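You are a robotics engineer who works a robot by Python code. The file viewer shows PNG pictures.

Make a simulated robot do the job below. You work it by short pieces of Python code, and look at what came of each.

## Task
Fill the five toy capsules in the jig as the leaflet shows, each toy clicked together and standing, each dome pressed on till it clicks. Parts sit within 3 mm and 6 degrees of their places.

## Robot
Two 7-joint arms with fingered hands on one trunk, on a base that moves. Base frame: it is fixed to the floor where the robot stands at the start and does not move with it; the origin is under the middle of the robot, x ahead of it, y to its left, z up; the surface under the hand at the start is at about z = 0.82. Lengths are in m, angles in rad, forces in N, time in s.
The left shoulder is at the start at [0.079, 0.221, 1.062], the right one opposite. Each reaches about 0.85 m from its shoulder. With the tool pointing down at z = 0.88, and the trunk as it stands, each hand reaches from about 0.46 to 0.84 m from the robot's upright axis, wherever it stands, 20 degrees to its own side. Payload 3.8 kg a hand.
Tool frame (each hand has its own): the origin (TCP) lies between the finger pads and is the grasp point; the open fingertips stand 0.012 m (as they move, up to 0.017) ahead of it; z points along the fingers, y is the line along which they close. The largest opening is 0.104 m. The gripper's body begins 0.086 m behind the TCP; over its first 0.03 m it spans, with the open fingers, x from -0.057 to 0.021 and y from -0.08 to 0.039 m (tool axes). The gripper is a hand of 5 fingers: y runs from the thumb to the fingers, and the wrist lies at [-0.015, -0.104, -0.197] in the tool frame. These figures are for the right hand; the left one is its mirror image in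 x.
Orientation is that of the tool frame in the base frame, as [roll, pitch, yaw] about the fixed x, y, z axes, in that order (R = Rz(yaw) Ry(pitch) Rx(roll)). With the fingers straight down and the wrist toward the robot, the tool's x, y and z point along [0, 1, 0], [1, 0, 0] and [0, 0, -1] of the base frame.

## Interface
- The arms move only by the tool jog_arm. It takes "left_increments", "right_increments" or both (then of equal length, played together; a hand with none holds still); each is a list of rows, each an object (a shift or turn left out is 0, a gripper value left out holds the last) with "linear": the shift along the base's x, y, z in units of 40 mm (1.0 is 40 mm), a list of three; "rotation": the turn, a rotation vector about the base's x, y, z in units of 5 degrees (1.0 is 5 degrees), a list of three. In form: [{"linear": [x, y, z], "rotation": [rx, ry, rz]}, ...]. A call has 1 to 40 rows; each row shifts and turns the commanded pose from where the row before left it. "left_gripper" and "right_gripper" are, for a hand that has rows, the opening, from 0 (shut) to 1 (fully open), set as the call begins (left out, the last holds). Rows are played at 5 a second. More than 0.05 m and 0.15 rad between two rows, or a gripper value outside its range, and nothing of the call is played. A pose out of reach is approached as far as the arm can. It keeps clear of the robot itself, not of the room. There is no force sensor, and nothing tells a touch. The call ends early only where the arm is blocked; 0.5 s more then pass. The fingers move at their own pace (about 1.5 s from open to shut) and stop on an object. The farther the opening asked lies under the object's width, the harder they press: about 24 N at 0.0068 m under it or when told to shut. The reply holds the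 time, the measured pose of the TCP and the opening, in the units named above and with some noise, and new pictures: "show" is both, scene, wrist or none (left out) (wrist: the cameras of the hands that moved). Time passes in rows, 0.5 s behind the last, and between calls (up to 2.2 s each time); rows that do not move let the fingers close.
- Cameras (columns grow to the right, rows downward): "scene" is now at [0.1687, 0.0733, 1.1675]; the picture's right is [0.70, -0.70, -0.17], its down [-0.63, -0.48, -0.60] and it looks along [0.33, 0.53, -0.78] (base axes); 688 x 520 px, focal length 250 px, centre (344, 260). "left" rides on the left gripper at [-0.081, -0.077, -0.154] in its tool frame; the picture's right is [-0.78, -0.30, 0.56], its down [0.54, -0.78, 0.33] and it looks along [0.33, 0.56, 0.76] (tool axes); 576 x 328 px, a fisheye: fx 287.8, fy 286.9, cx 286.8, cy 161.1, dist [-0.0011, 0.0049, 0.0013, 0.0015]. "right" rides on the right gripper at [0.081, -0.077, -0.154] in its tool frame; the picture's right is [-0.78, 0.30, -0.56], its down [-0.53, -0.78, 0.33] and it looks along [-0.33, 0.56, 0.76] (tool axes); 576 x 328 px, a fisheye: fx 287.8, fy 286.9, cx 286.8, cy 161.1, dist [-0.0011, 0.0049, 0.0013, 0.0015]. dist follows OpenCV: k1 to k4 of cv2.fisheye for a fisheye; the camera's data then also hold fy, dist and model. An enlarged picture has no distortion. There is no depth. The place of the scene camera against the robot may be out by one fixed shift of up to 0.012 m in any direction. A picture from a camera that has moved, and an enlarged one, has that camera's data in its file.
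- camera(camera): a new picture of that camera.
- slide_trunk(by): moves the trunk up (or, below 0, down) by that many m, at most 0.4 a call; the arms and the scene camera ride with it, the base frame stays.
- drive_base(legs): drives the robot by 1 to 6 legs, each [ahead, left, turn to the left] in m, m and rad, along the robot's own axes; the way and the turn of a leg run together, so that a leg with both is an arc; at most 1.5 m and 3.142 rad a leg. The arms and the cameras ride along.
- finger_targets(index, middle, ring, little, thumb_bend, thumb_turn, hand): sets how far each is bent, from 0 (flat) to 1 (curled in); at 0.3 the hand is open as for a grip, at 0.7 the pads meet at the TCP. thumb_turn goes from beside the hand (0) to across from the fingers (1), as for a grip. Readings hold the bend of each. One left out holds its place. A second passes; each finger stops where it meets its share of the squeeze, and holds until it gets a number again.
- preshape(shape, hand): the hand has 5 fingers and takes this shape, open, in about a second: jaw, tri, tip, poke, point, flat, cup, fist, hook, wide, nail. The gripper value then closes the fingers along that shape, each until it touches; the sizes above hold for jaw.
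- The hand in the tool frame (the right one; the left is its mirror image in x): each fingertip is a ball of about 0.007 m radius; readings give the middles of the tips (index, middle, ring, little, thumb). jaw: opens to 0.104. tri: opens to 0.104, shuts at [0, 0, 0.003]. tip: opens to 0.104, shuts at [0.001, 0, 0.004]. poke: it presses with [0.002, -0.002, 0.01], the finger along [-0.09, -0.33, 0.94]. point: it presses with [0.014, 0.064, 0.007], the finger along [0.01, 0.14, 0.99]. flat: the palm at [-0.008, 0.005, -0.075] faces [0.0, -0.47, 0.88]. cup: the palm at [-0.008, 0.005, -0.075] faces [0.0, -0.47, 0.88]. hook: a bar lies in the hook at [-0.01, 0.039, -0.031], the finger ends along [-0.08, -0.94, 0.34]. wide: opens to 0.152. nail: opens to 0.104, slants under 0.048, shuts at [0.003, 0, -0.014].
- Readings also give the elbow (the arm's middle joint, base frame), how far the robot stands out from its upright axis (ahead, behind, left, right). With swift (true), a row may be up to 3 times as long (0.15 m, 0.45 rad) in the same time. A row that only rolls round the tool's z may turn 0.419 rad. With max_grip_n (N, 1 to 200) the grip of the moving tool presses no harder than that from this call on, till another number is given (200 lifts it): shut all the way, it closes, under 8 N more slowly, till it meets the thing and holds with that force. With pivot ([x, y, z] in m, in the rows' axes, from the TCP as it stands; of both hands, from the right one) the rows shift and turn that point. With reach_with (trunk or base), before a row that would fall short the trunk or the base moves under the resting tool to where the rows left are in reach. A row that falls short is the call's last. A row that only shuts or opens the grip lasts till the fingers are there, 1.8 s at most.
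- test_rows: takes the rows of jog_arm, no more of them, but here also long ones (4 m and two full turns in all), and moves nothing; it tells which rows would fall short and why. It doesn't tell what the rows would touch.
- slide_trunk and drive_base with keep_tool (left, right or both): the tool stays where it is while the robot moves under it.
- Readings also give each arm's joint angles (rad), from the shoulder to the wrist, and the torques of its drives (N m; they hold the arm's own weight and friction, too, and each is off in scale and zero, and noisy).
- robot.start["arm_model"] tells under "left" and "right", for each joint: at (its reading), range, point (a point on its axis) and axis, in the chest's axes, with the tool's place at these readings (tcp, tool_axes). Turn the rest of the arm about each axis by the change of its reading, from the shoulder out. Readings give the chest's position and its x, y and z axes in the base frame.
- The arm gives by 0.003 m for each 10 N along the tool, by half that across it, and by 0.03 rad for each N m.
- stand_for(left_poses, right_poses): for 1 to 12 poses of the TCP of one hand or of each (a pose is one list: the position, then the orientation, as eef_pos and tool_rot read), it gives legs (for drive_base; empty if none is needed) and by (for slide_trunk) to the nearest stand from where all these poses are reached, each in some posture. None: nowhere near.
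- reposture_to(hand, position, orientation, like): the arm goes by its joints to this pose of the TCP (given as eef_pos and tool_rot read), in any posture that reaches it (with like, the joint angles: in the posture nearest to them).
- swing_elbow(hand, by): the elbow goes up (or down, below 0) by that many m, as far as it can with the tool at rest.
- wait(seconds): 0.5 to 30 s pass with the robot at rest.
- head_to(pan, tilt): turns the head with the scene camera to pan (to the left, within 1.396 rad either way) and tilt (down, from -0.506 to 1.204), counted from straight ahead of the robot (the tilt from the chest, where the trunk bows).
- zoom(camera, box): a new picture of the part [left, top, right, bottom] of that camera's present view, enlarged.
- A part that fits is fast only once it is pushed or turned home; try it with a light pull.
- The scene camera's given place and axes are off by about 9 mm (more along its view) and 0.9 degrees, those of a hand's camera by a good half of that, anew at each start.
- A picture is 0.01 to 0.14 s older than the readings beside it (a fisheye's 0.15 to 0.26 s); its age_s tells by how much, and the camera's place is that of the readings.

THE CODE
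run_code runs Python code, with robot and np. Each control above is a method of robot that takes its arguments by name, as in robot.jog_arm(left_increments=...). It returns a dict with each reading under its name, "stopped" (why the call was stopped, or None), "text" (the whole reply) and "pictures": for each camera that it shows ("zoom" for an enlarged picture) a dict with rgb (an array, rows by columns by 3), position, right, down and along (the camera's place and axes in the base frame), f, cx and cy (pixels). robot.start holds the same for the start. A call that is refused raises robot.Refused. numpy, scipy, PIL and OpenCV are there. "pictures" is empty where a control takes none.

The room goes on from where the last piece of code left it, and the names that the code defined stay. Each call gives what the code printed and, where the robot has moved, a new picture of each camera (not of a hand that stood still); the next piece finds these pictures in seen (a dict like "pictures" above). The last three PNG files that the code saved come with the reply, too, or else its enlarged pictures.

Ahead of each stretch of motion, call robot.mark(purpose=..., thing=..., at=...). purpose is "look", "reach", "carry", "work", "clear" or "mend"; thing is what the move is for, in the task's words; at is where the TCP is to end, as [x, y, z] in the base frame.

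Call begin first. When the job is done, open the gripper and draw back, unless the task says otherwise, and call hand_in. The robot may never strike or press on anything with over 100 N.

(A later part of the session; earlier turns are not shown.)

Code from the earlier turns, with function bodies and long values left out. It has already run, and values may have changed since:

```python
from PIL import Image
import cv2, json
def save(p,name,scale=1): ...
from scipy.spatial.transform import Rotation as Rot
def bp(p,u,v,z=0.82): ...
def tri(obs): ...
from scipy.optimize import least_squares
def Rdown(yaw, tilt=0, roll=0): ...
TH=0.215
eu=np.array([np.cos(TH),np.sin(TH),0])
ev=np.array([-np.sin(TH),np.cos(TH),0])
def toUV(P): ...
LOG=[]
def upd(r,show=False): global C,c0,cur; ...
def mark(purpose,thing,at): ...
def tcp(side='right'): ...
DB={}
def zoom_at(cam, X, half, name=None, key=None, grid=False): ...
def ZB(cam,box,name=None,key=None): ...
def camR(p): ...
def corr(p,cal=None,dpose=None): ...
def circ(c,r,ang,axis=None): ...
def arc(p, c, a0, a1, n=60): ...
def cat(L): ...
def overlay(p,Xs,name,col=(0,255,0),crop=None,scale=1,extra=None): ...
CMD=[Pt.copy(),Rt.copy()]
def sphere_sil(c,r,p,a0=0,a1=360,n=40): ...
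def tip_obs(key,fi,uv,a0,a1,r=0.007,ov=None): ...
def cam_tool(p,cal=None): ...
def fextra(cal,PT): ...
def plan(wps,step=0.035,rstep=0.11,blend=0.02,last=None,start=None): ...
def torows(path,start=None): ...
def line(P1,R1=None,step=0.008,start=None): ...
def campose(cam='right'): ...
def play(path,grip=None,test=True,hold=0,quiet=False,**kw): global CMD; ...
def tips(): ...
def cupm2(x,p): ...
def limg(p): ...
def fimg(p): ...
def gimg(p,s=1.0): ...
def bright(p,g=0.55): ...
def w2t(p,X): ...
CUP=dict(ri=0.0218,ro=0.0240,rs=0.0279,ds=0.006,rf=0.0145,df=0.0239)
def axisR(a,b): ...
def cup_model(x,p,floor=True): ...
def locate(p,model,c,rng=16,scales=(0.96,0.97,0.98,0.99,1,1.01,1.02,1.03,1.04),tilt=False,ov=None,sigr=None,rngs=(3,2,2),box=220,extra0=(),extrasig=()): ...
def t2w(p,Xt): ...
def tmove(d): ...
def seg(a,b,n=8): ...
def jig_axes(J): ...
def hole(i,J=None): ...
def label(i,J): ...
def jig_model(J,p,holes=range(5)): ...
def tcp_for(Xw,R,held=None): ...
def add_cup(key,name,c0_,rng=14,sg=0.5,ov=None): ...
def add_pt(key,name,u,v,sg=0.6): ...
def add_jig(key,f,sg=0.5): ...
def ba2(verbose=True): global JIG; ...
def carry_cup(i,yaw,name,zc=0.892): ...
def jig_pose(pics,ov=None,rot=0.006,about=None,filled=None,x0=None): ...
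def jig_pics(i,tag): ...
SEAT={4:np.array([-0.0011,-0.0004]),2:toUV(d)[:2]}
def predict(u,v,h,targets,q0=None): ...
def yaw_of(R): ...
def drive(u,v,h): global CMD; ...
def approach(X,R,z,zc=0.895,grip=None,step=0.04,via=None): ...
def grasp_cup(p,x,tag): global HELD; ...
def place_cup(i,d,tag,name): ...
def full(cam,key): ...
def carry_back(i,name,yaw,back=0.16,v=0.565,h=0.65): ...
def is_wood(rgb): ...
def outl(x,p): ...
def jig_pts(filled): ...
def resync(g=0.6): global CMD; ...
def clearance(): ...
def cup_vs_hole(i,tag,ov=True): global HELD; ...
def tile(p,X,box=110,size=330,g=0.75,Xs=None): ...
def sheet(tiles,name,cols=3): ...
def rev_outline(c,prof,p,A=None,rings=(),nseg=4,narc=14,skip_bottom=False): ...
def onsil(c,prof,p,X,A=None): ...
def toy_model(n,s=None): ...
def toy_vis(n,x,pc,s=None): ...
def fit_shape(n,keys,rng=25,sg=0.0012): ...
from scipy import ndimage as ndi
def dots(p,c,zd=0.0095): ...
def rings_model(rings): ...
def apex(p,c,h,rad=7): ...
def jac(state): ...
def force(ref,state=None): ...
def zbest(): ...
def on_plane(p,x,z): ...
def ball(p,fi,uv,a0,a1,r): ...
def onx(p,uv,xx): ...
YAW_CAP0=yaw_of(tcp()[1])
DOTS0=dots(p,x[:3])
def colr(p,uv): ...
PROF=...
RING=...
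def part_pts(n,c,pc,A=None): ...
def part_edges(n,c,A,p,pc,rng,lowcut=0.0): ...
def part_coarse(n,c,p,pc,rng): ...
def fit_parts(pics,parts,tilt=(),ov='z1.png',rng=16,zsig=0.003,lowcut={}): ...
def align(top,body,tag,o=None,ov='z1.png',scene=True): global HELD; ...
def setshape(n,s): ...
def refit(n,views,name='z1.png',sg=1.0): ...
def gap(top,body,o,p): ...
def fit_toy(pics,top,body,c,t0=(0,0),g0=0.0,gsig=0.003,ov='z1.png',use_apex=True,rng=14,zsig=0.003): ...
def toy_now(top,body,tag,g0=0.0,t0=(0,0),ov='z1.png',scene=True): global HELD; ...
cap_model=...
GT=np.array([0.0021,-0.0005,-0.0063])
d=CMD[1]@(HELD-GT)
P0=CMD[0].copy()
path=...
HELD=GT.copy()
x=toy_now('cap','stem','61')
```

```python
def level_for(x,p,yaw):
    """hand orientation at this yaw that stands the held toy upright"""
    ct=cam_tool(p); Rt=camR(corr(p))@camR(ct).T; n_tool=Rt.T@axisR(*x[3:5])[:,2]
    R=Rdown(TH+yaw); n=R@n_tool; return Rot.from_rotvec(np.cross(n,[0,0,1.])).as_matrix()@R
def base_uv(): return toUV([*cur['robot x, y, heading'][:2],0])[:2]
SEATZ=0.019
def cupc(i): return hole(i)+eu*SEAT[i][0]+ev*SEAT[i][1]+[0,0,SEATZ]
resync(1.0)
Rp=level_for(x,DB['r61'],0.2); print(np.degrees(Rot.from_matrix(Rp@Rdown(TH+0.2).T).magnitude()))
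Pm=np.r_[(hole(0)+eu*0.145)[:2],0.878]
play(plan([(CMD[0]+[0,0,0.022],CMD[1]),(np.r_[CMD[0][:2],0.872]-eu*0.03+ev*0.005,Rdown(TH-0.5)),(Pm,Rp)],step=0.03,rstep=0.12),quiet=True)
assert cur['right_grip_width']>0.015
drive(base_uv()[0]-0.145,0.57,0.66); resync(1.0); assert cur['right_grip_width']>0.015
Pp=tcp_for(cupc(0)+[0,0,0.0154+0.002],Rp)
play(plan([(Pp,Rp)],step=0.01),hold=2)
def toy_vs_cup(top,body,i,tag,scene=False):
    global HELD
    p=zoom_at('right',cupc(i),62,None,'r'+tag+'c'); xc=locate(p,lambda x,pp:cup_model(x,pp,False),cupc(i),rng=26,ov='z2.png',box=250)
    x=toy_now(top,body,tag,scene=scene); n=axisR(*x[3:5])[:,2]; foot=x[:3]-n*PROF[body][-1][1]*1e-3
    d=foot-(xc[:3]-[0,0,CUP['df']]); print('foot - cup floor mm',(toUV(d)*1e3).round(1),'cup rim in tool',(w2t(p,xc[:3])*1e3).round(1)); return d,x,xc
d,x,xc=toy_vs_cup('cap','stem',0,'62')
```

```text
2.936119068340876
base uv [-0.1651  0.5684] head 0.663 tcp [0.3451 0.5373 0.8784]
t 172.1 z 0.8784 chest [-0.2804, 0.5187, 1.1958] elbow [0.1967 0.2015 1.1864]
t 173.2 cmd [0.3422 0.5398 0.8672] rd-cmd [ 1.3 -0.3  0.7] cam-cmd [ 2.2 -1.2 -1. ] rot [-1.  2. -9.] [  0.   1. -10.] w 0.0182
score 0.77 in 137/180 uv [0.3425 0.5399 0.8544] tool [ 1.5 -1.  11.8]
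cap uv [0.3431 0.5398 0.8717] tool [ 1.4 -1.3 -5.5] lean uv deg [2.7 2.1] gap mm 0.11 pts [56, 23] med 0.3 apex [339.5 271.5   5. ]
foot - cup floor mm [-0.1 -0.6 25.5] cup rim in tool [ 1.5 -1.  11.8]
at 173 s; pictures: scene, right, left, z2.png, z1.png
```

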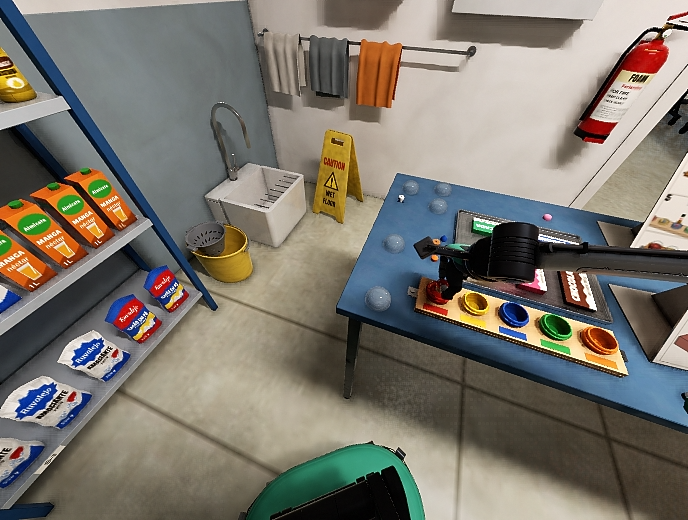

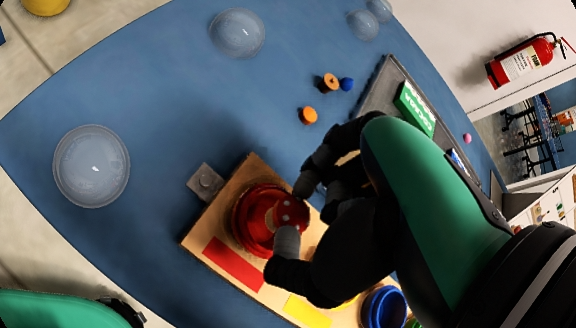

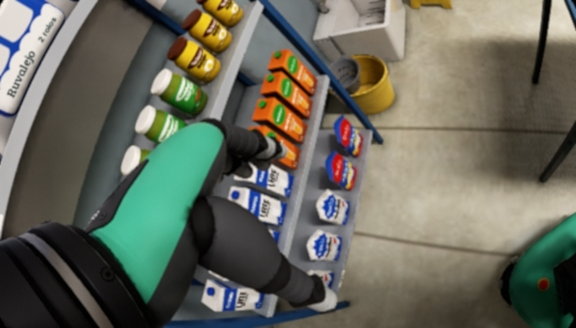

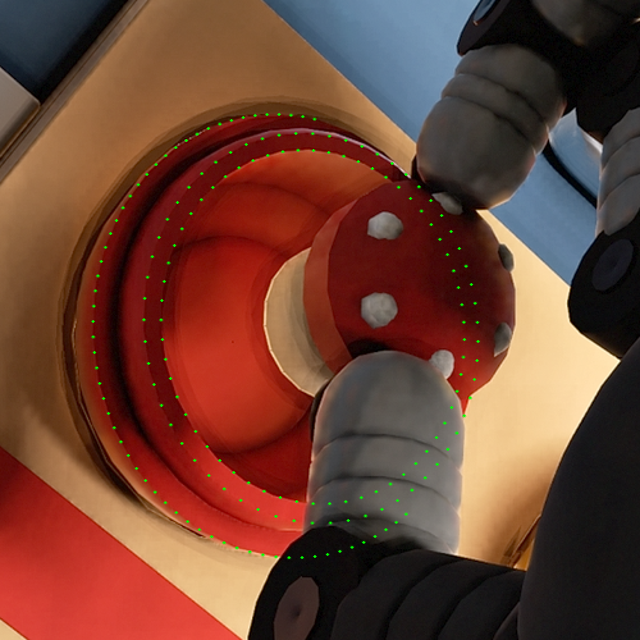

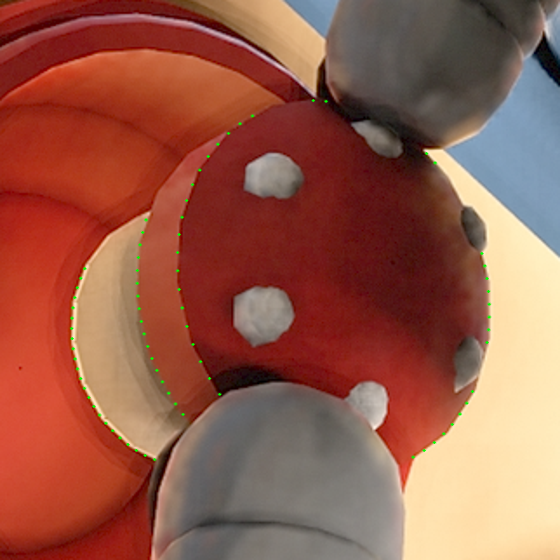

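```python
def level_partial(x,p,k=0.7):
    n=axisR(*x[3:5])[:,2]; return Rot.from_rotvec(np.cross(n,[0,0,1.])*k).as_matrix()
def lower_toy(d,x,p,zfoot,body,k=0.7):
    dR=level_partial(x,p,k); R1=dR@CMD[1]; foot_t=CMD[1].T@((x[:3]-axisR(*x[3:5])[:,2]*PROF[body][-1][1]*1e-3)-t2w(p,[0,0,0]))
    P1=CMD[0]+CMD[1]@foot_t-R1@foot_t-np.r_[d[:2],0]; dz=d[2]-zfoot
    return [(P1-[0,0,dz*s],R1) for s in (0.25,0.55,0.8,0.94,1.0)]
ref=LOG[-1]
play(lower_toy(d,x,DB['r62'],0.004,'stem'),hold=2); force(ref); tips()
d,x,xc=toy_vs_cup('cap','stem',0,'63')
zoom_at('scene',cupc(0),43,'z3.png','s63');
```

```text
t 174.7 cmd [0.342  0.5402 0.8457] rd-cmd [-0.1  0.6  3.8] cam-cmd [-0.3  2.   3.1] rot [  2.  -7. -13.] [  3.  -7. -11.] w 0.0193
dtau [-2.18 -0.97 -2.78  0.44  0.96  0.08 -0.09] force on hand N [2.5 0.1 5.8]
tips [[2.7, 16.0, -13.6], [-9.4, -2.9, -57.2], [3.8, -18.7, -14.2]] bend [0.72, 1.0, 1.0, 1.0, 0.5, 1.0]
score 0.79 in 117/180 uv [0.34   0.5423 0.8566] tool [ 0.6 -1.7 -7.8]
cap uv [0.3408 0.5428 0.8529] tool [ 0.8 -0.8 -4.1] lean uv deg [-1.3 -0.3] gap mm -0.25 pts [38, 22] med 0.27 apex None
foot - cup floor mm [1.2 0.6 4.5] cup rim in tool [ 0.6 -1.7 -7.8]
at 175 s; pictures: scene, right, z2.png, z1.png, z3.png
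```

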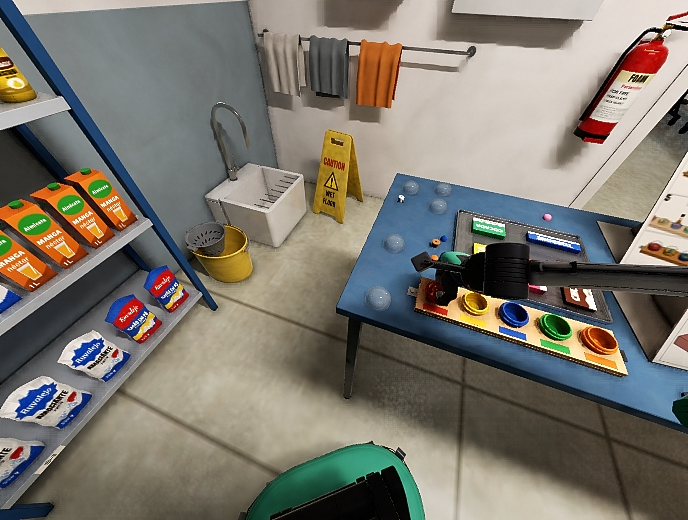

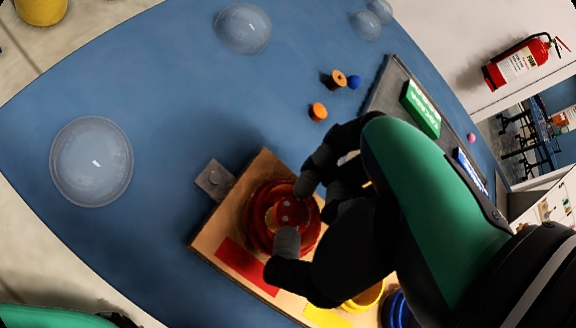

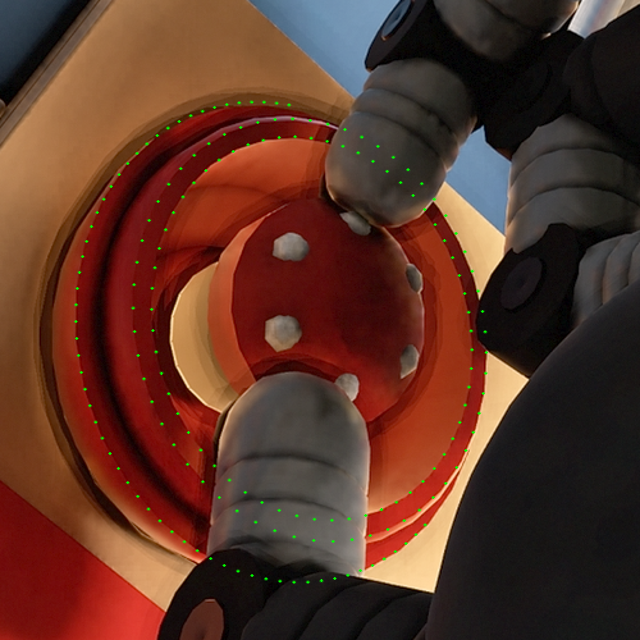

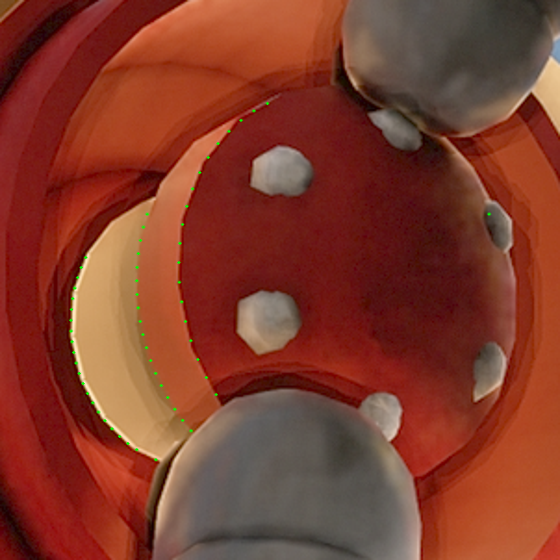

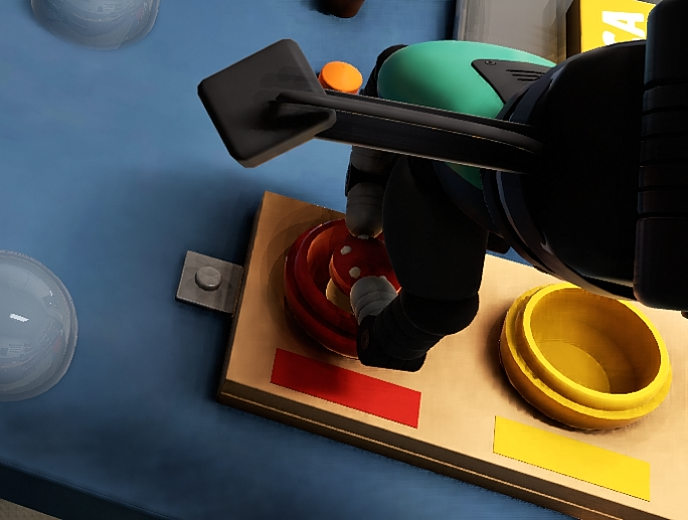

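```python
play([(CMD[0]+[0,0,0.0036]-np.r_[d[:2],0]*0.4,CMD[1])],hold=2); force(ref)
d,x,xc=toy_vs_cup('cap','stem',0,'64')
xc=locate(DB['r64c'],lambda x,pp:cup_model(x,pp,False),xc,rng=3,tilt=True,scales=(1,))
```

```text
t 175.4 cmd [0.3416 0.54   0.8493] rd-cmd [0.3 1.  0.7] cam-cmd [-0.7  0.3 -0. ] rot [ -0.  -3. -10.] [ -2.  -3. -10.] w 0.0188
dtau [ 0.63  0.01  0.02  0.16  0.1  -0.1  -0.06] force on hand N [ 0.9  0.9 -1.1]
score 0.82 in 127/180 uv [0.3394 0.5402 0.8559] tool [ 0.4 -1.5 -6.5]
cap uv [0.3405 0.5404 0.8518] tool [ 0.3 -0.3 -2.5] lean uv deg [ 0.2 -0.2] gap mm -0.56 pts [44, 22] med 0.3 apex None
foot - cup floor mm [1.  0.2 4.2] cup rim in tool [ 0.4 -1.5 -6.5]
score 0.81 in 143/180 uv [0.3394 0.5403 0.8558] tool [ 0.5 -1.5 -6.5] tilt deg [-0.5  0.8]
at 175 s; pictures: scene, z2.png, z1.png
```

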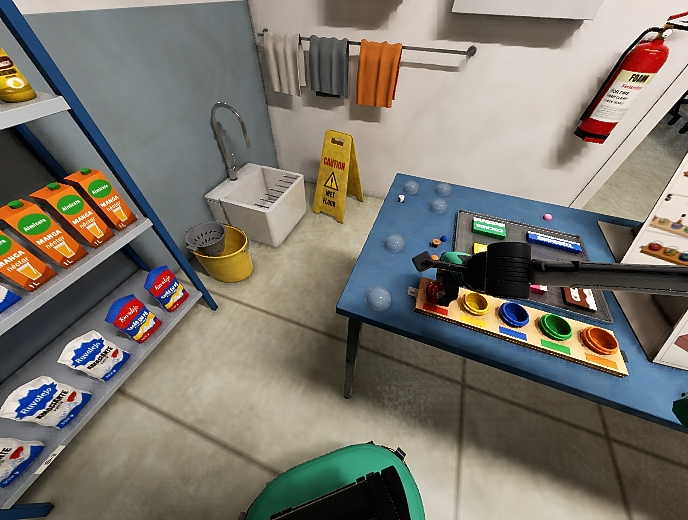

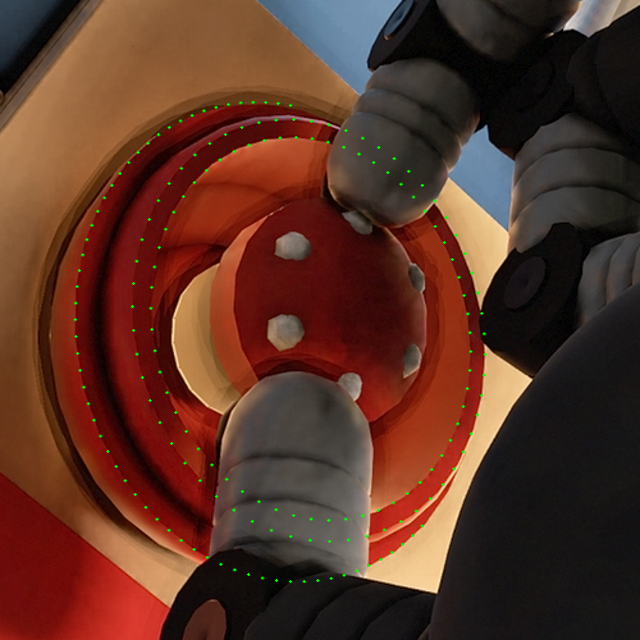

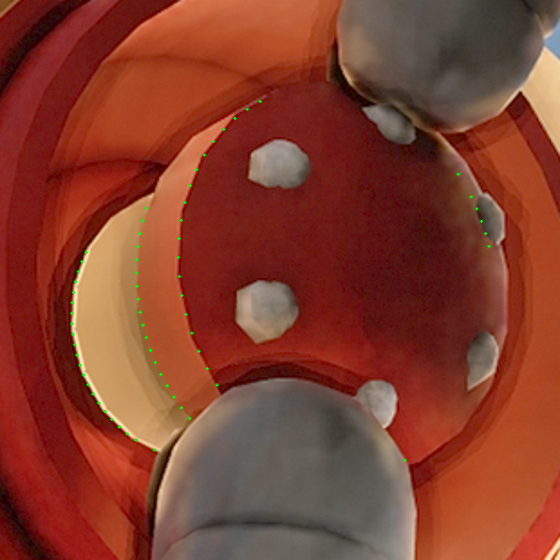

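```python
mark('clear','mushroom',CMD[0]+[0,0,0.04])
play([],grip=0.028,hold=3); tips()
def dots_uv(p,c,zd=0.0093):
    pc=corr(p); im=p['rgb'].astype(float); m=(im[...,1]>0.6*im[...,0])&(im[...,2]>0.55*im[...,0])&(im.max(2)>28)
    lab,n=ndi.label(ndi.binary_opening(m,iterations=2)); out=[]
    for i in range(1,n+1):
        yy,xx=np.nonzero(lab==i); X=bp(pc,xx.mean()+.5,yy.mean()+.5,c[2]+zd)-c
        if 0.005<np.hypot(*X[:2])<0.014 and 150<len(yy)<1400: out.append(toUV(X)[:2])
    return np.array(out)
p=zoom_at('right',cupc(0),62,None,'r65c'); xc=locate(p,lambda x,pp:cup_model(x,pp,False),xc[:3],rng=10,tilt=True,ov='z2.png',box=250)
c=xc[:3]-[0,0,CUP['df']-0.0154]; D=dots_uv(p,c); print((D*1e3).round(1))
overlay(bright(p,0.55),cap_model(c,corr(p))[0],'z1.png',crop=(100,100,480,480),scale=2)
```

```text
t 177.0 cmd [0.3416 0.54   0.8493] rd-cmd [0.5 1.  0.9] cam-cmd [-0.5  0.3  0.2] rot [ -0.  -3. -10.] [ -2.  -3. -10.] w 0.0282
tips [[2.9, 20.5, -13.0], [-9.9, -4.2, -46.8], [2.3, -22.4, -15.0]] bend [0.71, 0.93, 0.95, 0.97, 0.5, 1.0]
score 0.83 in 146/180 uv [0.3396 0.5402 0.8551] tool [ 0.3 -1.5 -5.6] tilt deg [ 0.  -0.1]
[[ 2.5  5. ]
 [-5.5  0.1]
 [-5.4 -8.7]]
at 177 s; pictures: scene, right, z2.png, z1.png
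```

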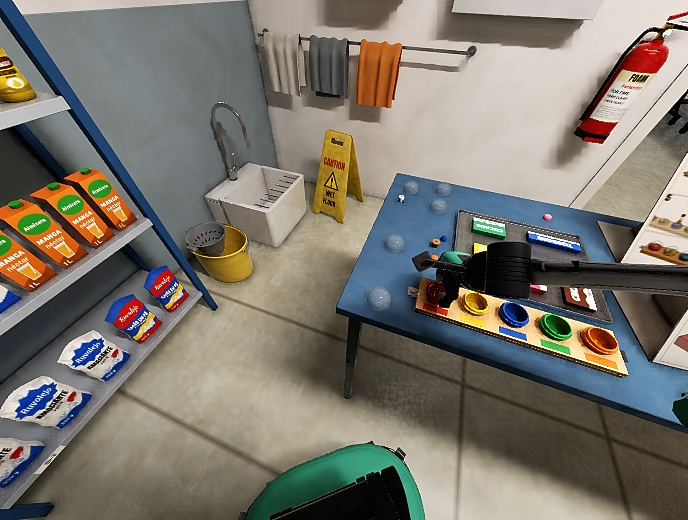

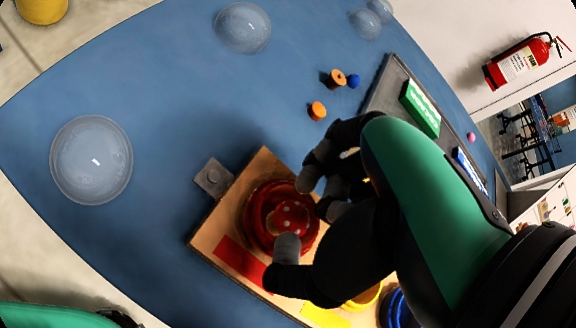

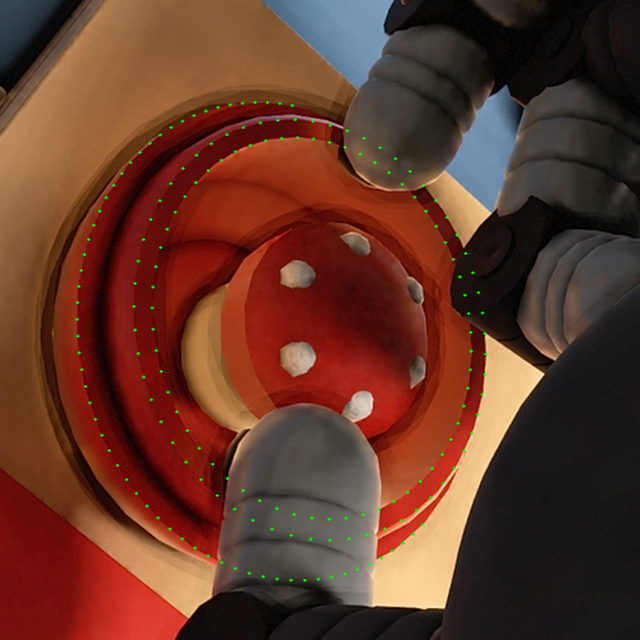

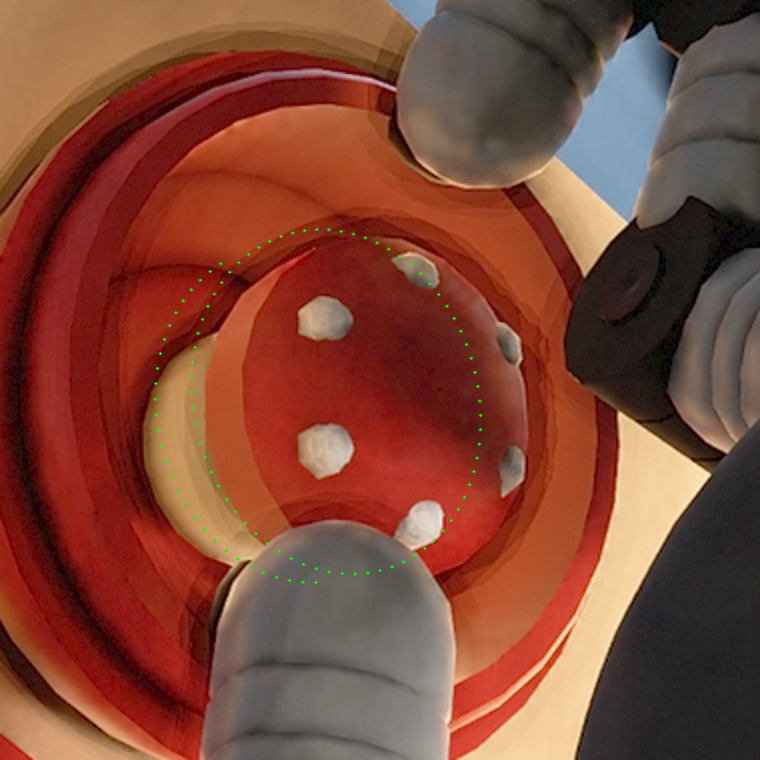

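```python
import inspect
p=zoom_at('right',cupc(0),62,None,'r66'); save(bright(p,0.7),'z1.png')
s=zoom_at('scene',cupc(0),43,None,'s66'); save(bright(s,0.8),'z2.png')
save(bright(full('scene','s66f'),0.9),'z3.png',1.5)
print(toUV(CMD[0]),toUV(corr(p)['position']),toUV(corr(s)['position']))
```

```text
[0.3416 0.54   0.8493] [0.2559 0.6037 1.0069] [-0.0248  0.6333  1.2937]
at 177 s; pictures: z1.png, z2.png, z3.png
```

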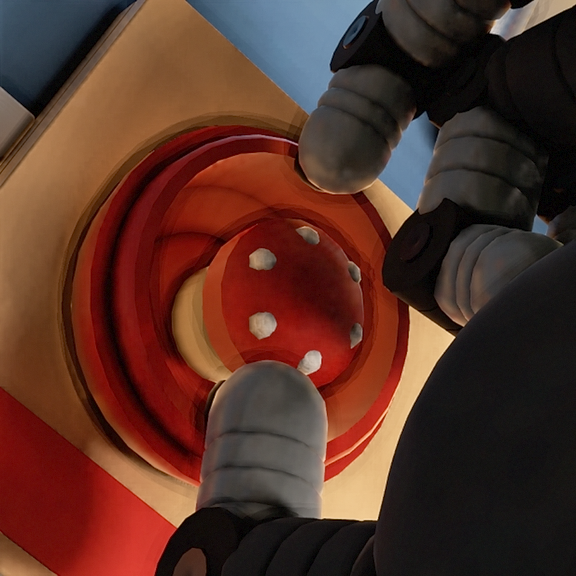

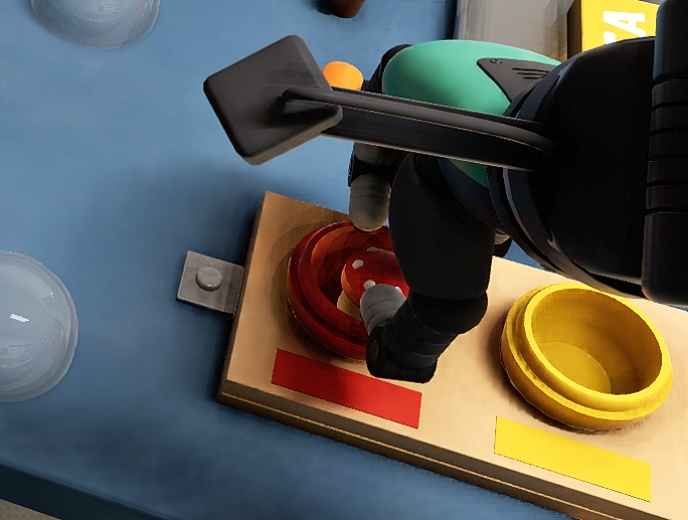

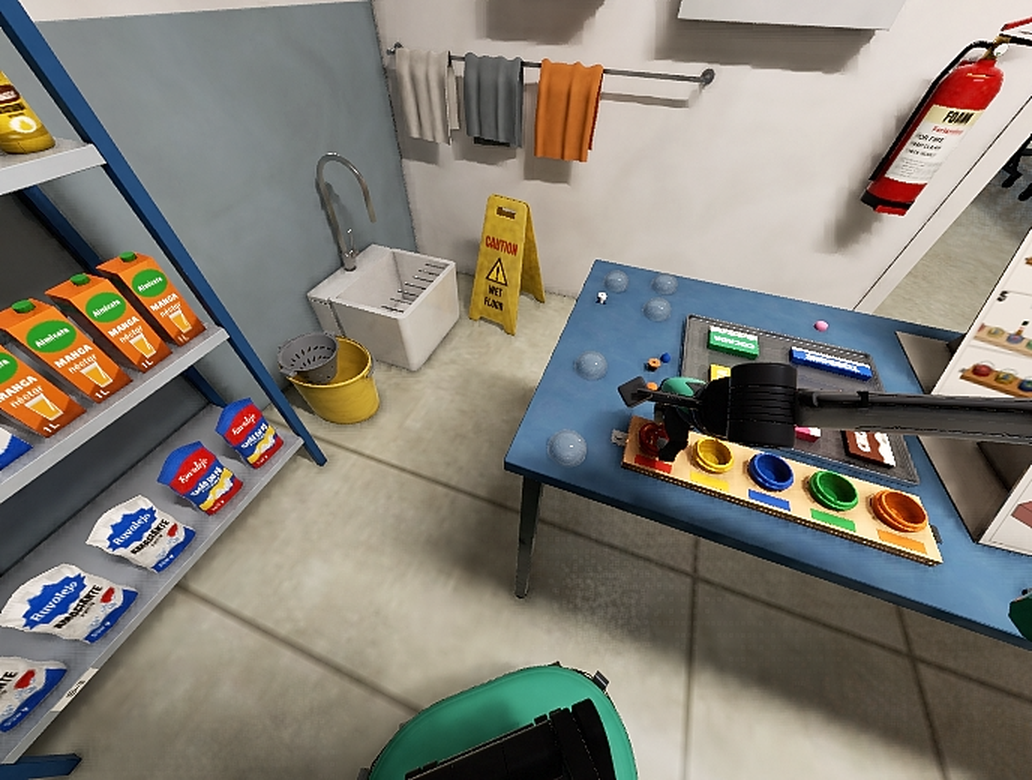

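```python
p=DB['r66']; s=DB['s66']
xc=locate(p,lambda x,pp:cup_model(x,pp,False),cupc(0),rng=26,ov=None,box=250)
pc=corr(p)
im=p['rgb'].astype(float); m=(im[...,1]>0.6*im[...,0])&(im[...,2]>0.5*im[...,0])&(im.max(2)>28)
lab,n=ndi.label(ndi.binary_opening(m,iterations=1)); D=[]
for i in range(1,n+1):
    yy,xx=np.nonzero(lab==i)
    if 60<len(yy)<1400 and 230<xx.mean()<370 and 220<yy.mean()<385: D.append((xx.mean()+.5,yy.mean()+.5)); print(np.round(D[-1],1),len(yy))
print(DOTS0, YAW_CAP0)
fl=xc[:3]-[0,0,CUP['df']]
ring=circ(fl,CUP['rf'],np.linspace(0,6.283,60))[0]
overlay(bright(p,0.55),cup_model(xc,pc,False)[0],'z1.png',crop=(90,110,430,470),scale=2.4,extra=[(ring,(0,255,255))])
s2=ZB('scene',[int(a) for a in (420,275,460,305)],None,'s66b')
Image.fromarray(bright(s,0.7)['rgb']).crop((270,200,430,380)).resize((800,900),Image.BICUBIC).save('z2.png')
```

```text
score 0.82 in 140/180 uv [0.3396 0.5402 0.8552] tool [ 0.3 -1.5 -5.6]
[310.8 237.1] 129
[266.9 259.1] 247
[356.6 273.1] 80
[266.4 324.2] 344
[356.9 335.4] 158
[310.9 362.7] 379
(np.float64(-29.56036356242189), 4) 0.5081973026023465
at 177 s; pictures: z1.png, z2.png
```

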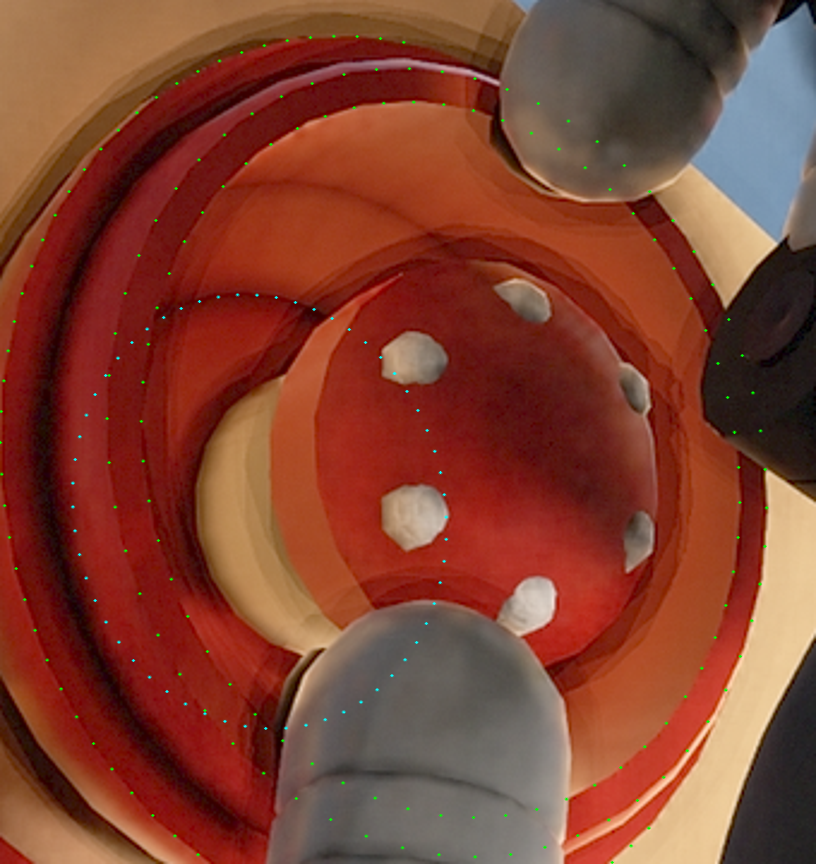

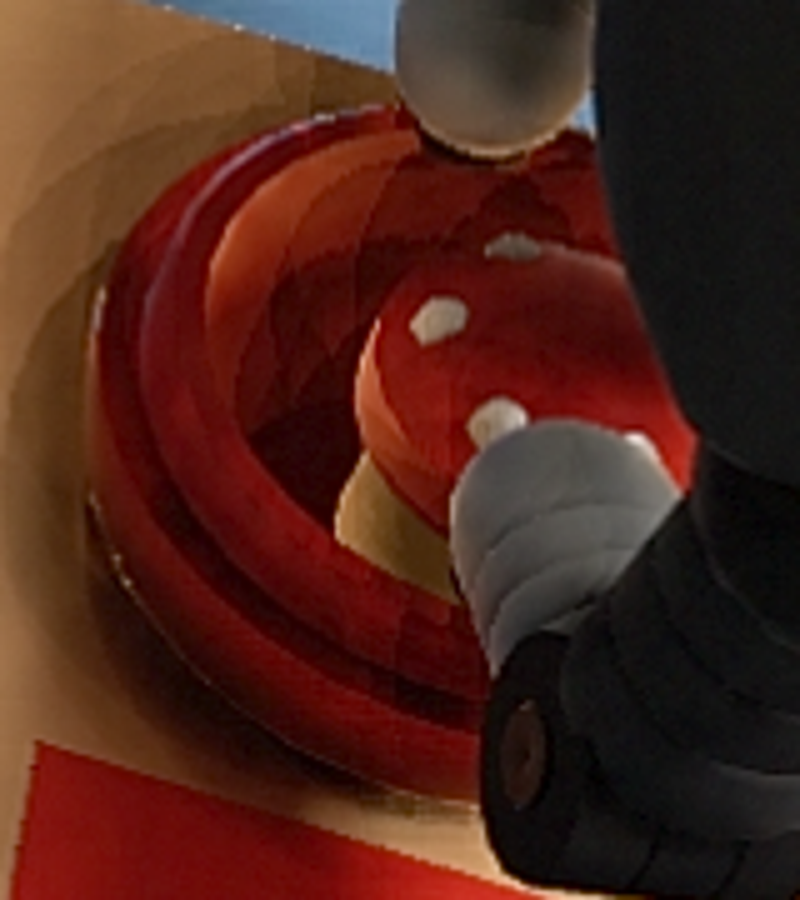

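```python
sc=corr(s)
def cupvis(x,pp):
    c=np.array(x[:3]); return cat([circ(c,CUP['ri'],arc(pp,c,-150,-5,40)),circ(c,CUP['ro'],arc(pp,c,-150,-5,40)),circ(c-[0,0,CUP['ds']],CUP['rs'],arc(pp,c,-120,-5,40))])
xs=locate(s,cupvis,cupc(0),rng=14,ov='z2.png',box=90,scales=(1,),sigr=0.002)
xs3=on_plane(s,xs,xc[2]); print('scene cup',toUV(xs3),'hand cup',toUV(xc[:3]))
sq=dict(sc); sq['position']=sc['position']+(xc[:3]-xs3)
# scene dots (from the enlarged crop)
S_=[(270+440/5,200+320/5),(270+497/5,200+422/5),(270+513/5,200+245/5)]
H_=[(262.5,259.1),(262.5,325.2),(308,235.5)]
for a,b in zip(S_,H_):
    X,e=tri([(sq,*a),(pc,*b)]); print((toUV(X-xc[:3])*1e3).round(1),np.round(np.array(e)*1e3,2))
Hd=np.array([(308,235.5),(262.5,259.1),(262.5,325.2),(310.5,362.5),(356.5,335.4),(354.5,272)])
for zz in (0.001,0.003,0.005,0.007,0.009):
    Q=np.array([toUV(bp(pc,u,v,xc[2]+zz)-xc[:3])[:2] for u,v in Hd])*1e3; print(zz,Q.mean(0).round(1),np.linalg.norm(Q-Q.mean(0),axis=1).round(1))
x=fit_toy([p],'cap','stem',xc[:3]+[0.002,-0.002,-0.004],zsig=0.01,gsig=0.0002,use_apex=False,rng=30)
print((toUV(x[:3]-xc[:3])*1e3).round(1))
```

```text
score 0.91 in 110/120 uv [0.3434 0.5428 0.85  ]
scene cup [0.3391 0.5439 0.8552] hand cup [0.3396 0.5402 0.8552]
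[2.5 5.3 0.2] [0.11 0.11]
[-6.4  0.9  1.8] [0.14 0.14]
[9.9 1.5 1.6] [0.17 0.17]
0.001 [ 2.4 -3.7] [9.3 9.4 9.5 9.3 9.5 9.5]
0.003 [ 1.2 -2.8] [9.2 9.3 9.3 9.2 9.4 9.4]
0.005 [ 0.1 -1.9] [9.  9.2 9.2 9.1 9.3 9.3]
0.007 [-1.1 -1. ] [8.9 9.1 9.1 8.9 9.2 9.2]
0.009 [-2.2 -0.2] [8.8 8.9 9.  8.8 9.  9. ]
cap uv [0.3387 0.5409 0.8531] tool [ 1.1 -2.2 -3.5] lean uv deg [2.9 0.5] gap mm -0.0 pts [25, 5] med 0.62 apex None
[-0.9  0.7 -2.1]
at 177 s; pictures: z2.png, z1.png
```

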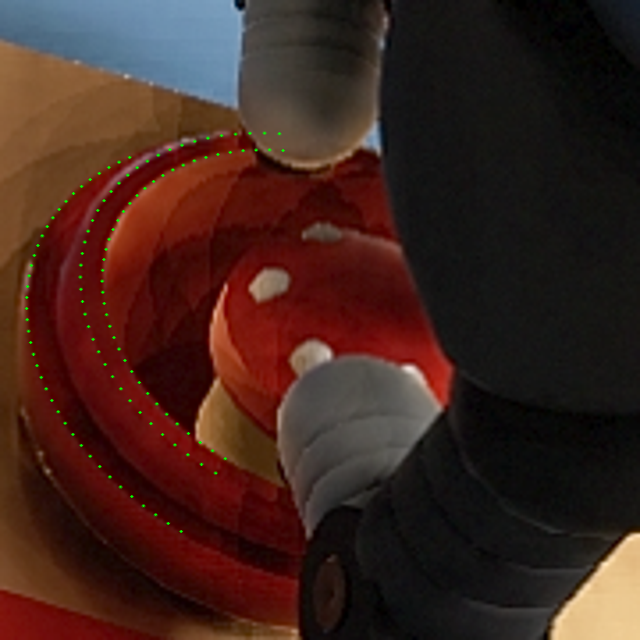

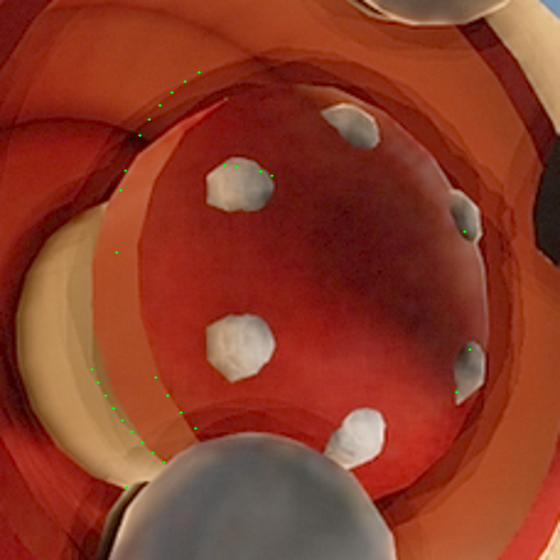

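```python
tl=[]
for k in ['r62c','r63c','r64c','r65c']:
    q=DB[k]; st=q['state']; print(k,st['time_s'],st['right_grip_width'],(np.array(st['right_fingertips'])[[0,1,4]]*1e3).round(1).tolist(),toUV(st['right_eef_pos']))
    tl.append(cv2.resize(bright(q,0.6)['rgb'][60:520,40:500],(520,520)))
sheet(tl,'z1.png',2)
print(cur['text'])
```

```text
r62c 173.2 0.0182 [[2.8, 17.2, -13.0], [-9.4, -2.9, -57.2], [3.1, -18.1, -14.7]] [0.3435 0.5395 0.8679]
r63c 174.7 0.0193 [[2.7, 16.0, -13.6], [-9.4, -2.9, -57.2], [3.8, -18.7, -14.2]] [0.342  0.5408 0.8495]
r64c 175.4 0.0188 [[2.4, 16.4, -12.7], [-9.4, -2.9, -57.2], [3.8, -18.7, -14.2]] [0.3419 0.5409 0.85  ]
r65c 177.0 0.0282 [[2.9, 20.5, -13.0], [-9.9, -4.2, -46.8], [2.3, -22.4, -15.0]] [0.3421 0.541  0.8502]
time_s: 177.0
left_eef_pos: [-0.3863, 1.1072, 1.2595]
left_tool_rot: [3.137, 0.002, 2.447]
left_grip_width: 0.1038
left_shape: jaw
left_bend: [0.3, 0.3, 0.3, 0.3, 0.3, 0.97]
left_fingertips: [[-0.0061, 0.0588, 0.0033], [0.0108, 0.0592, 0.0037], [0.0289, 0.0599, -0.0001], [0.0435, 0.0578, -0.0184], [0.0006, -0.0593, 0.0018]]
left_joint angles: [0.583, 1.585, 0.333, 1.784, 1.621, -1.735, 0.218]
left_joint torques: [6.94, 11.87, 7.02, -2.93, -0.21, 0.82, 0.03]
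left_elbow: [-0.6407, 0.8919, 1.2151]
right_eef_pos: [0.2188, 0.6015, 0.8502]
right_tool_rot: [-3.131, -0.022, 1.976]
right_grip_width: 0.0282
right_shape: nail
right_bend: [0.71, 0.93, 0.95, 0.97, 0.5, 1.0]
right_fingertips: [[0.0029, 0.0205, -0.013], [-0.0099, -0.0042, -0.0468], [-0.0251, -0.0068, -0.056], [-0.0372, -0.0086, -0.0628], [0.0023, -0.0224, -0.015]]
right_joint angles: [1.021, 1.569, -1.457, 2.354, 0.489, -1.121, 1.623]
right_joint torques: [6.03, 7.24, 6.17, 0.44, -0.75, 0.28, 0.02]
right_elbow: [0.1581, 0.2371, 1.1776]
right joints allow a turn about the tool's z of: [1.745, -0.698]
trunk travel left (down, up): [-0.267, 0.189]
robot x, y, heading: [-0.2823, 0.5201, 0.878]
stands out: [0.46, 0.378, 0.57, 0.58]
chest position: [-0.2826, 0.5182, 1.1942]
chest axes: [[0.6359, 0.7658, -0.0955], [-0.7693, 0.6388, 0.0], [0.061, 0.0735, 0.9954]]
head pan, tilt: [-0.3, 0.75]
at 177 s; pictures: z1.png
```

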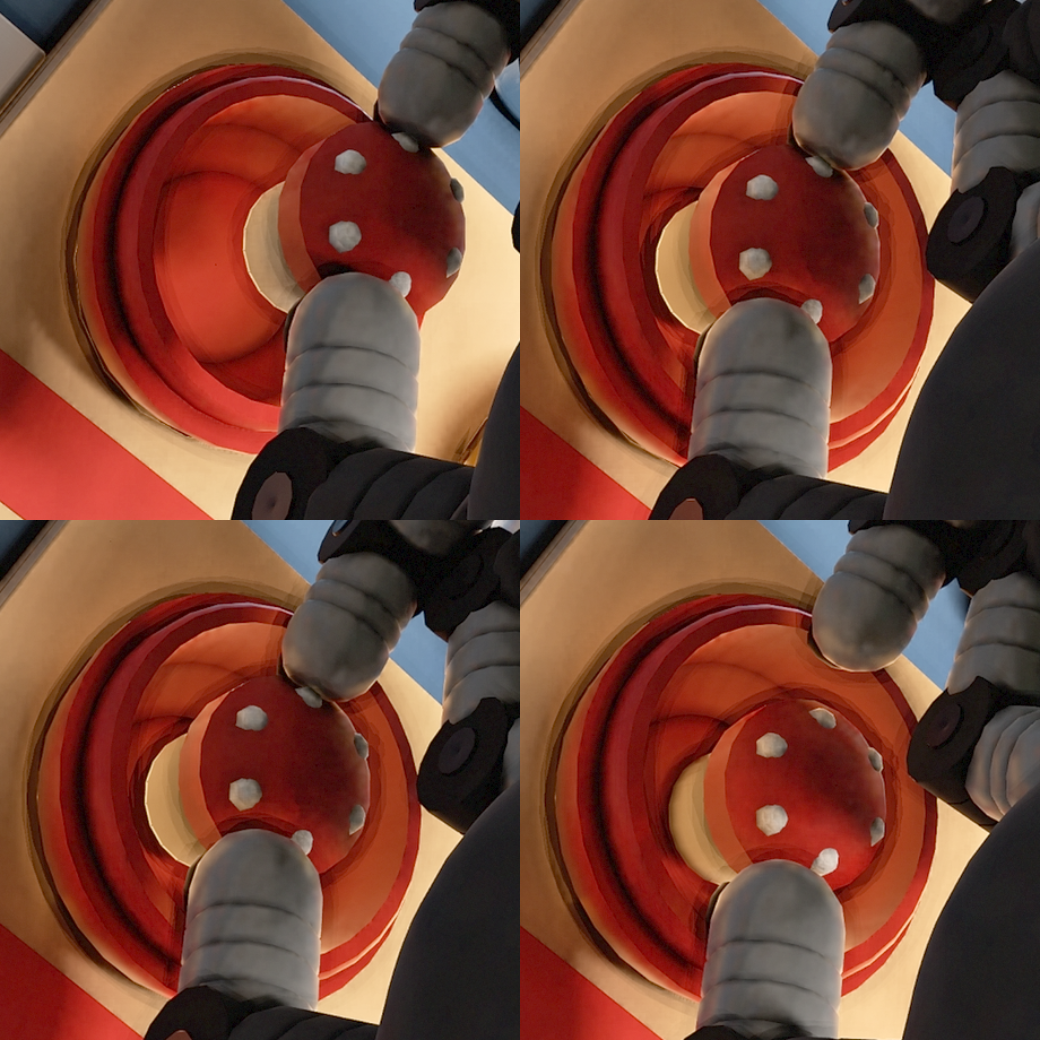

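```python
p=DB['r66']; pc=corr(p)
T=np.mean([np.array(l['right_fingertips']) for l in LOG[-1:]],0)
Xs=[sphere_sil(t2w(p,T[i]),0.007,pc,n=60)[0] for i in (0,4)]
overlay(bright(p,0.6),np.vstack(Xs),'z1.png',crop=(150,60,450,460),scale=2.2)
toy=xc[:3]+eu*0.0023-ev*0.0036
print('cup in tool',(w2t(p,xc[:3])*1e3).round(1),'toy',(w2t(p,toy)*1e3).round(1))
```

```text
cup in tool [ 0.3 -1.5 -5.6] toy [-3.6  0.  -5.7]
at 177 s; pictures: z1.png
```

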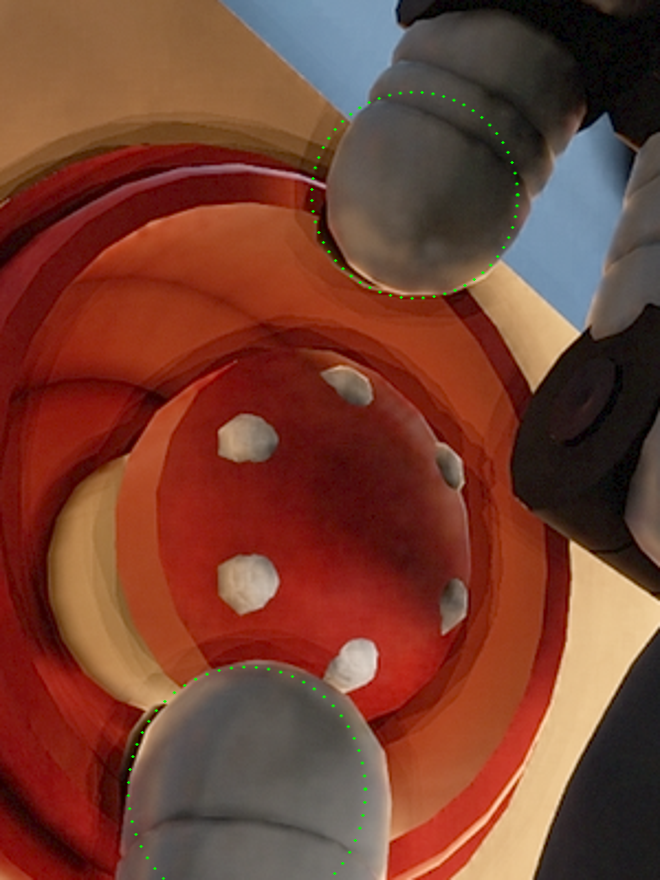

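```python
R1=Rdown(TH-1.0)
cw=xc[:3]+(CMD[0]-t2w(p,[0,0,0]))   # cup centre in commanded coordinates
P1=np.r_[cw[:2],CMD[0][2]+0.003]-R1@np.array([0.0029,-0.001,0])
mark('mend','mushroom',P1)
path=plan([(CMD[0]+[0,0,0.004],CMD[1]),(P1,R1)],rstep=0.14)
r=play(path,hold=2)
p=zoom_at('right',cupc(0),62,None,'r67'); s=zoom_at('scene',cupc(0),43,None,'s67')
xc=locate(p,lambda x,pp:cup_model(x,pp,False),cupc(0),rng=26,ov='z1.png',box=250)
save(bright(s,0.8),'z2.png'); tips()
```

```text
t 179.7 cmd [0.3382 0.5375 0.8523] rd-cmd [ 0.6  1.5 -0.8] cam-cmd [-2.3  0.8 -0.7] rot [ -2.  -2. -12.] [ -3.  -0. -12.] w 0.0282
score 0.85 in 154/180 uv [0.338  0.5408 0.8554] tool [ 3.2 -1.  -3.8]
tips [[2.9, 20.5, -13.0], [-9.9, -4.2, -46.8], [2.3, -22.4, -15.0]] bend [0.71, 0.93, 0.95, 0.96, 0.5, 1.0]
at 180 s; pictures: scene, right, z1.png, z2.png
```

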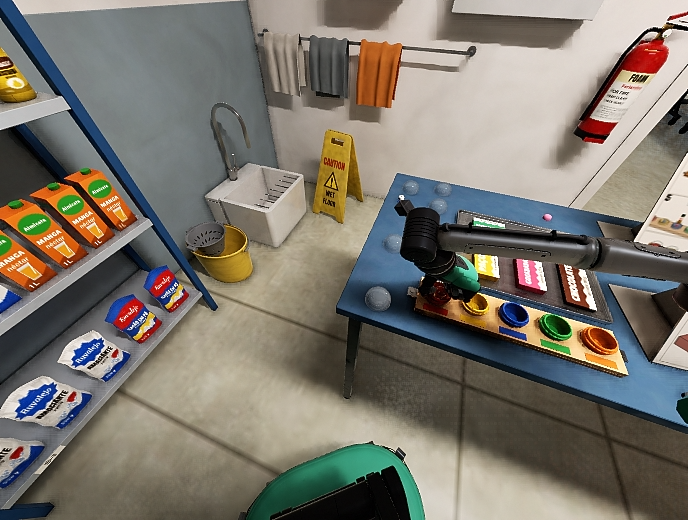

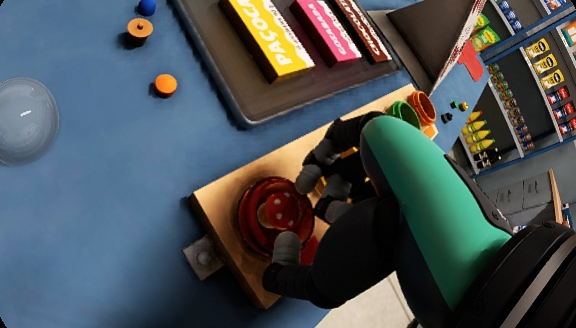

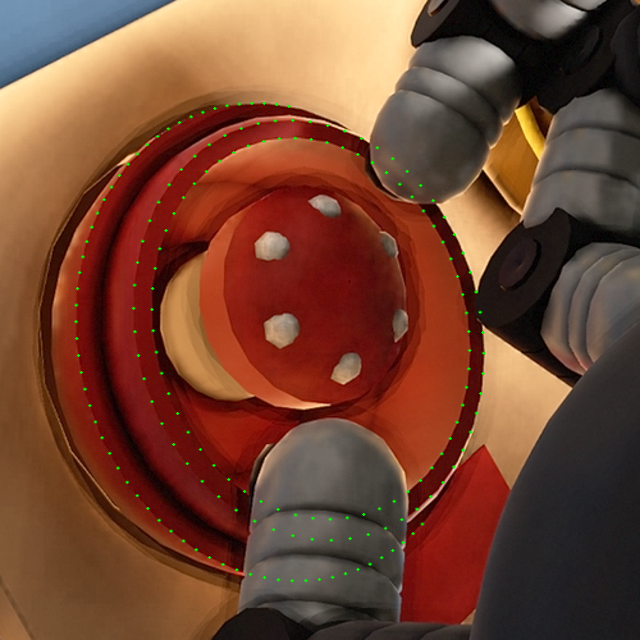

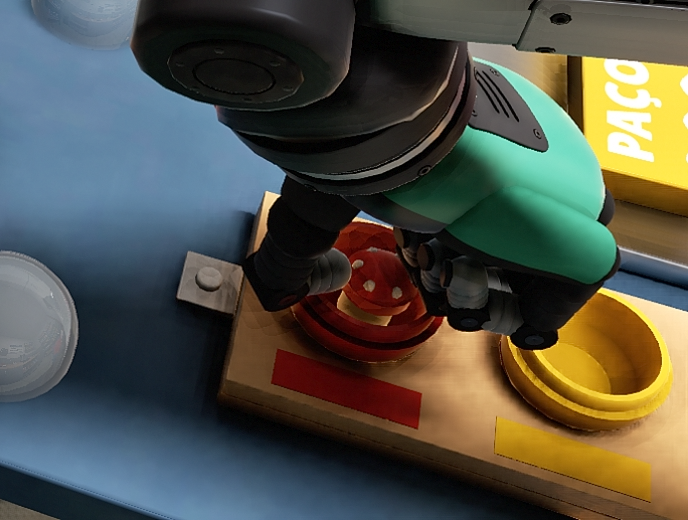

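```python
def wdots(p,c):
    pc=corr(p); im=p['rgb'].astype(float); m=(im[...,1]>0.55*im[...,0])&(im[...,2]>0.42*im[...,0])&(im.max(2)>20)
    lab,n=ndi.label(ndi.binary_opening(m,iterations=1)); out=[]
    for i in range(1,n+1):
        yy,xx=np.nonzero(lab==i); X=bp(pc,xx.mean()+.5,yy.mean()+.5,c[2])-c
        if np.hypot(*X[:2])<0.016 and 50<len(yy)<900: out.append((xx.mean()+.5,yy.mean()+.5))
    return np.array(out)
def mush(p,xc,h=0.0011):
    D=wdots(p,xc[:3]+[0,0,h]); Q=np.array([toUV(bp(corr(p),u,v,xc[2]+h)-xc[:3])[:2] for u,v in D])*1e3
    s_=least_squares(lambda x:np.r_[np.linalg.norm(Q-x[:2],axis=1)-x[2],(x[2]-9.3)*1.0],[0,0,9.3],loss='soft_l1',f_scale=0.3).x
    a=np.degrees(np.angle(np.exp(6j*np.arctan2(*(Q-s_[:2]).T[::-1])).mean())/6)
    print('dots',len(Q),'centre',s_[:2].round(2),'r',np.linalg.norm(Q-s_[:2],axis=1).round(1),'spin',a.round(1)); return s_[:2]
xa=locate(DB['r66'],lambda x,pp:cup_model(x,pp,False),cupc(0),rng=26)
for h in (0.0,0.0011,0.003):
    mush(DB['r66'],xa,h); mush(p,xc,h)
```

```text
score 0.82 in 140/180 uv [0.3396 0.5402 0.8552] tool [ 0.3 -1.5 -5.6]
dots 5 centre [ 3.11 -4.35] r [9.3 9.6 9.6 9.4 9.4] spin -27.5
dots 6 centre [ 2.16 -4.58] r [9.4 9.5 9.6 9.5 9.6 9.4] spin -27.8
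dots 5 centre [ 2.47 -3.86] r [9.2 9.5 9.5 9.4 9.4] spin -27.5
dots 6 centre [ 2.35 -3.79] r [9.3 9.5 9.5 9.4 9.5 9.3] spin -27.8
dots 5 centre [ 1.38 -3.01] r [9.1 9.4 9.4 9.2 9.2] spin -27.5
dots 6 centre [ 2.68 -2.44] r [9.2 9.3 9.4 9.3 9.4 9.2] spin -27.8
at 180 s; pictures: none, as the robot has not moved
```

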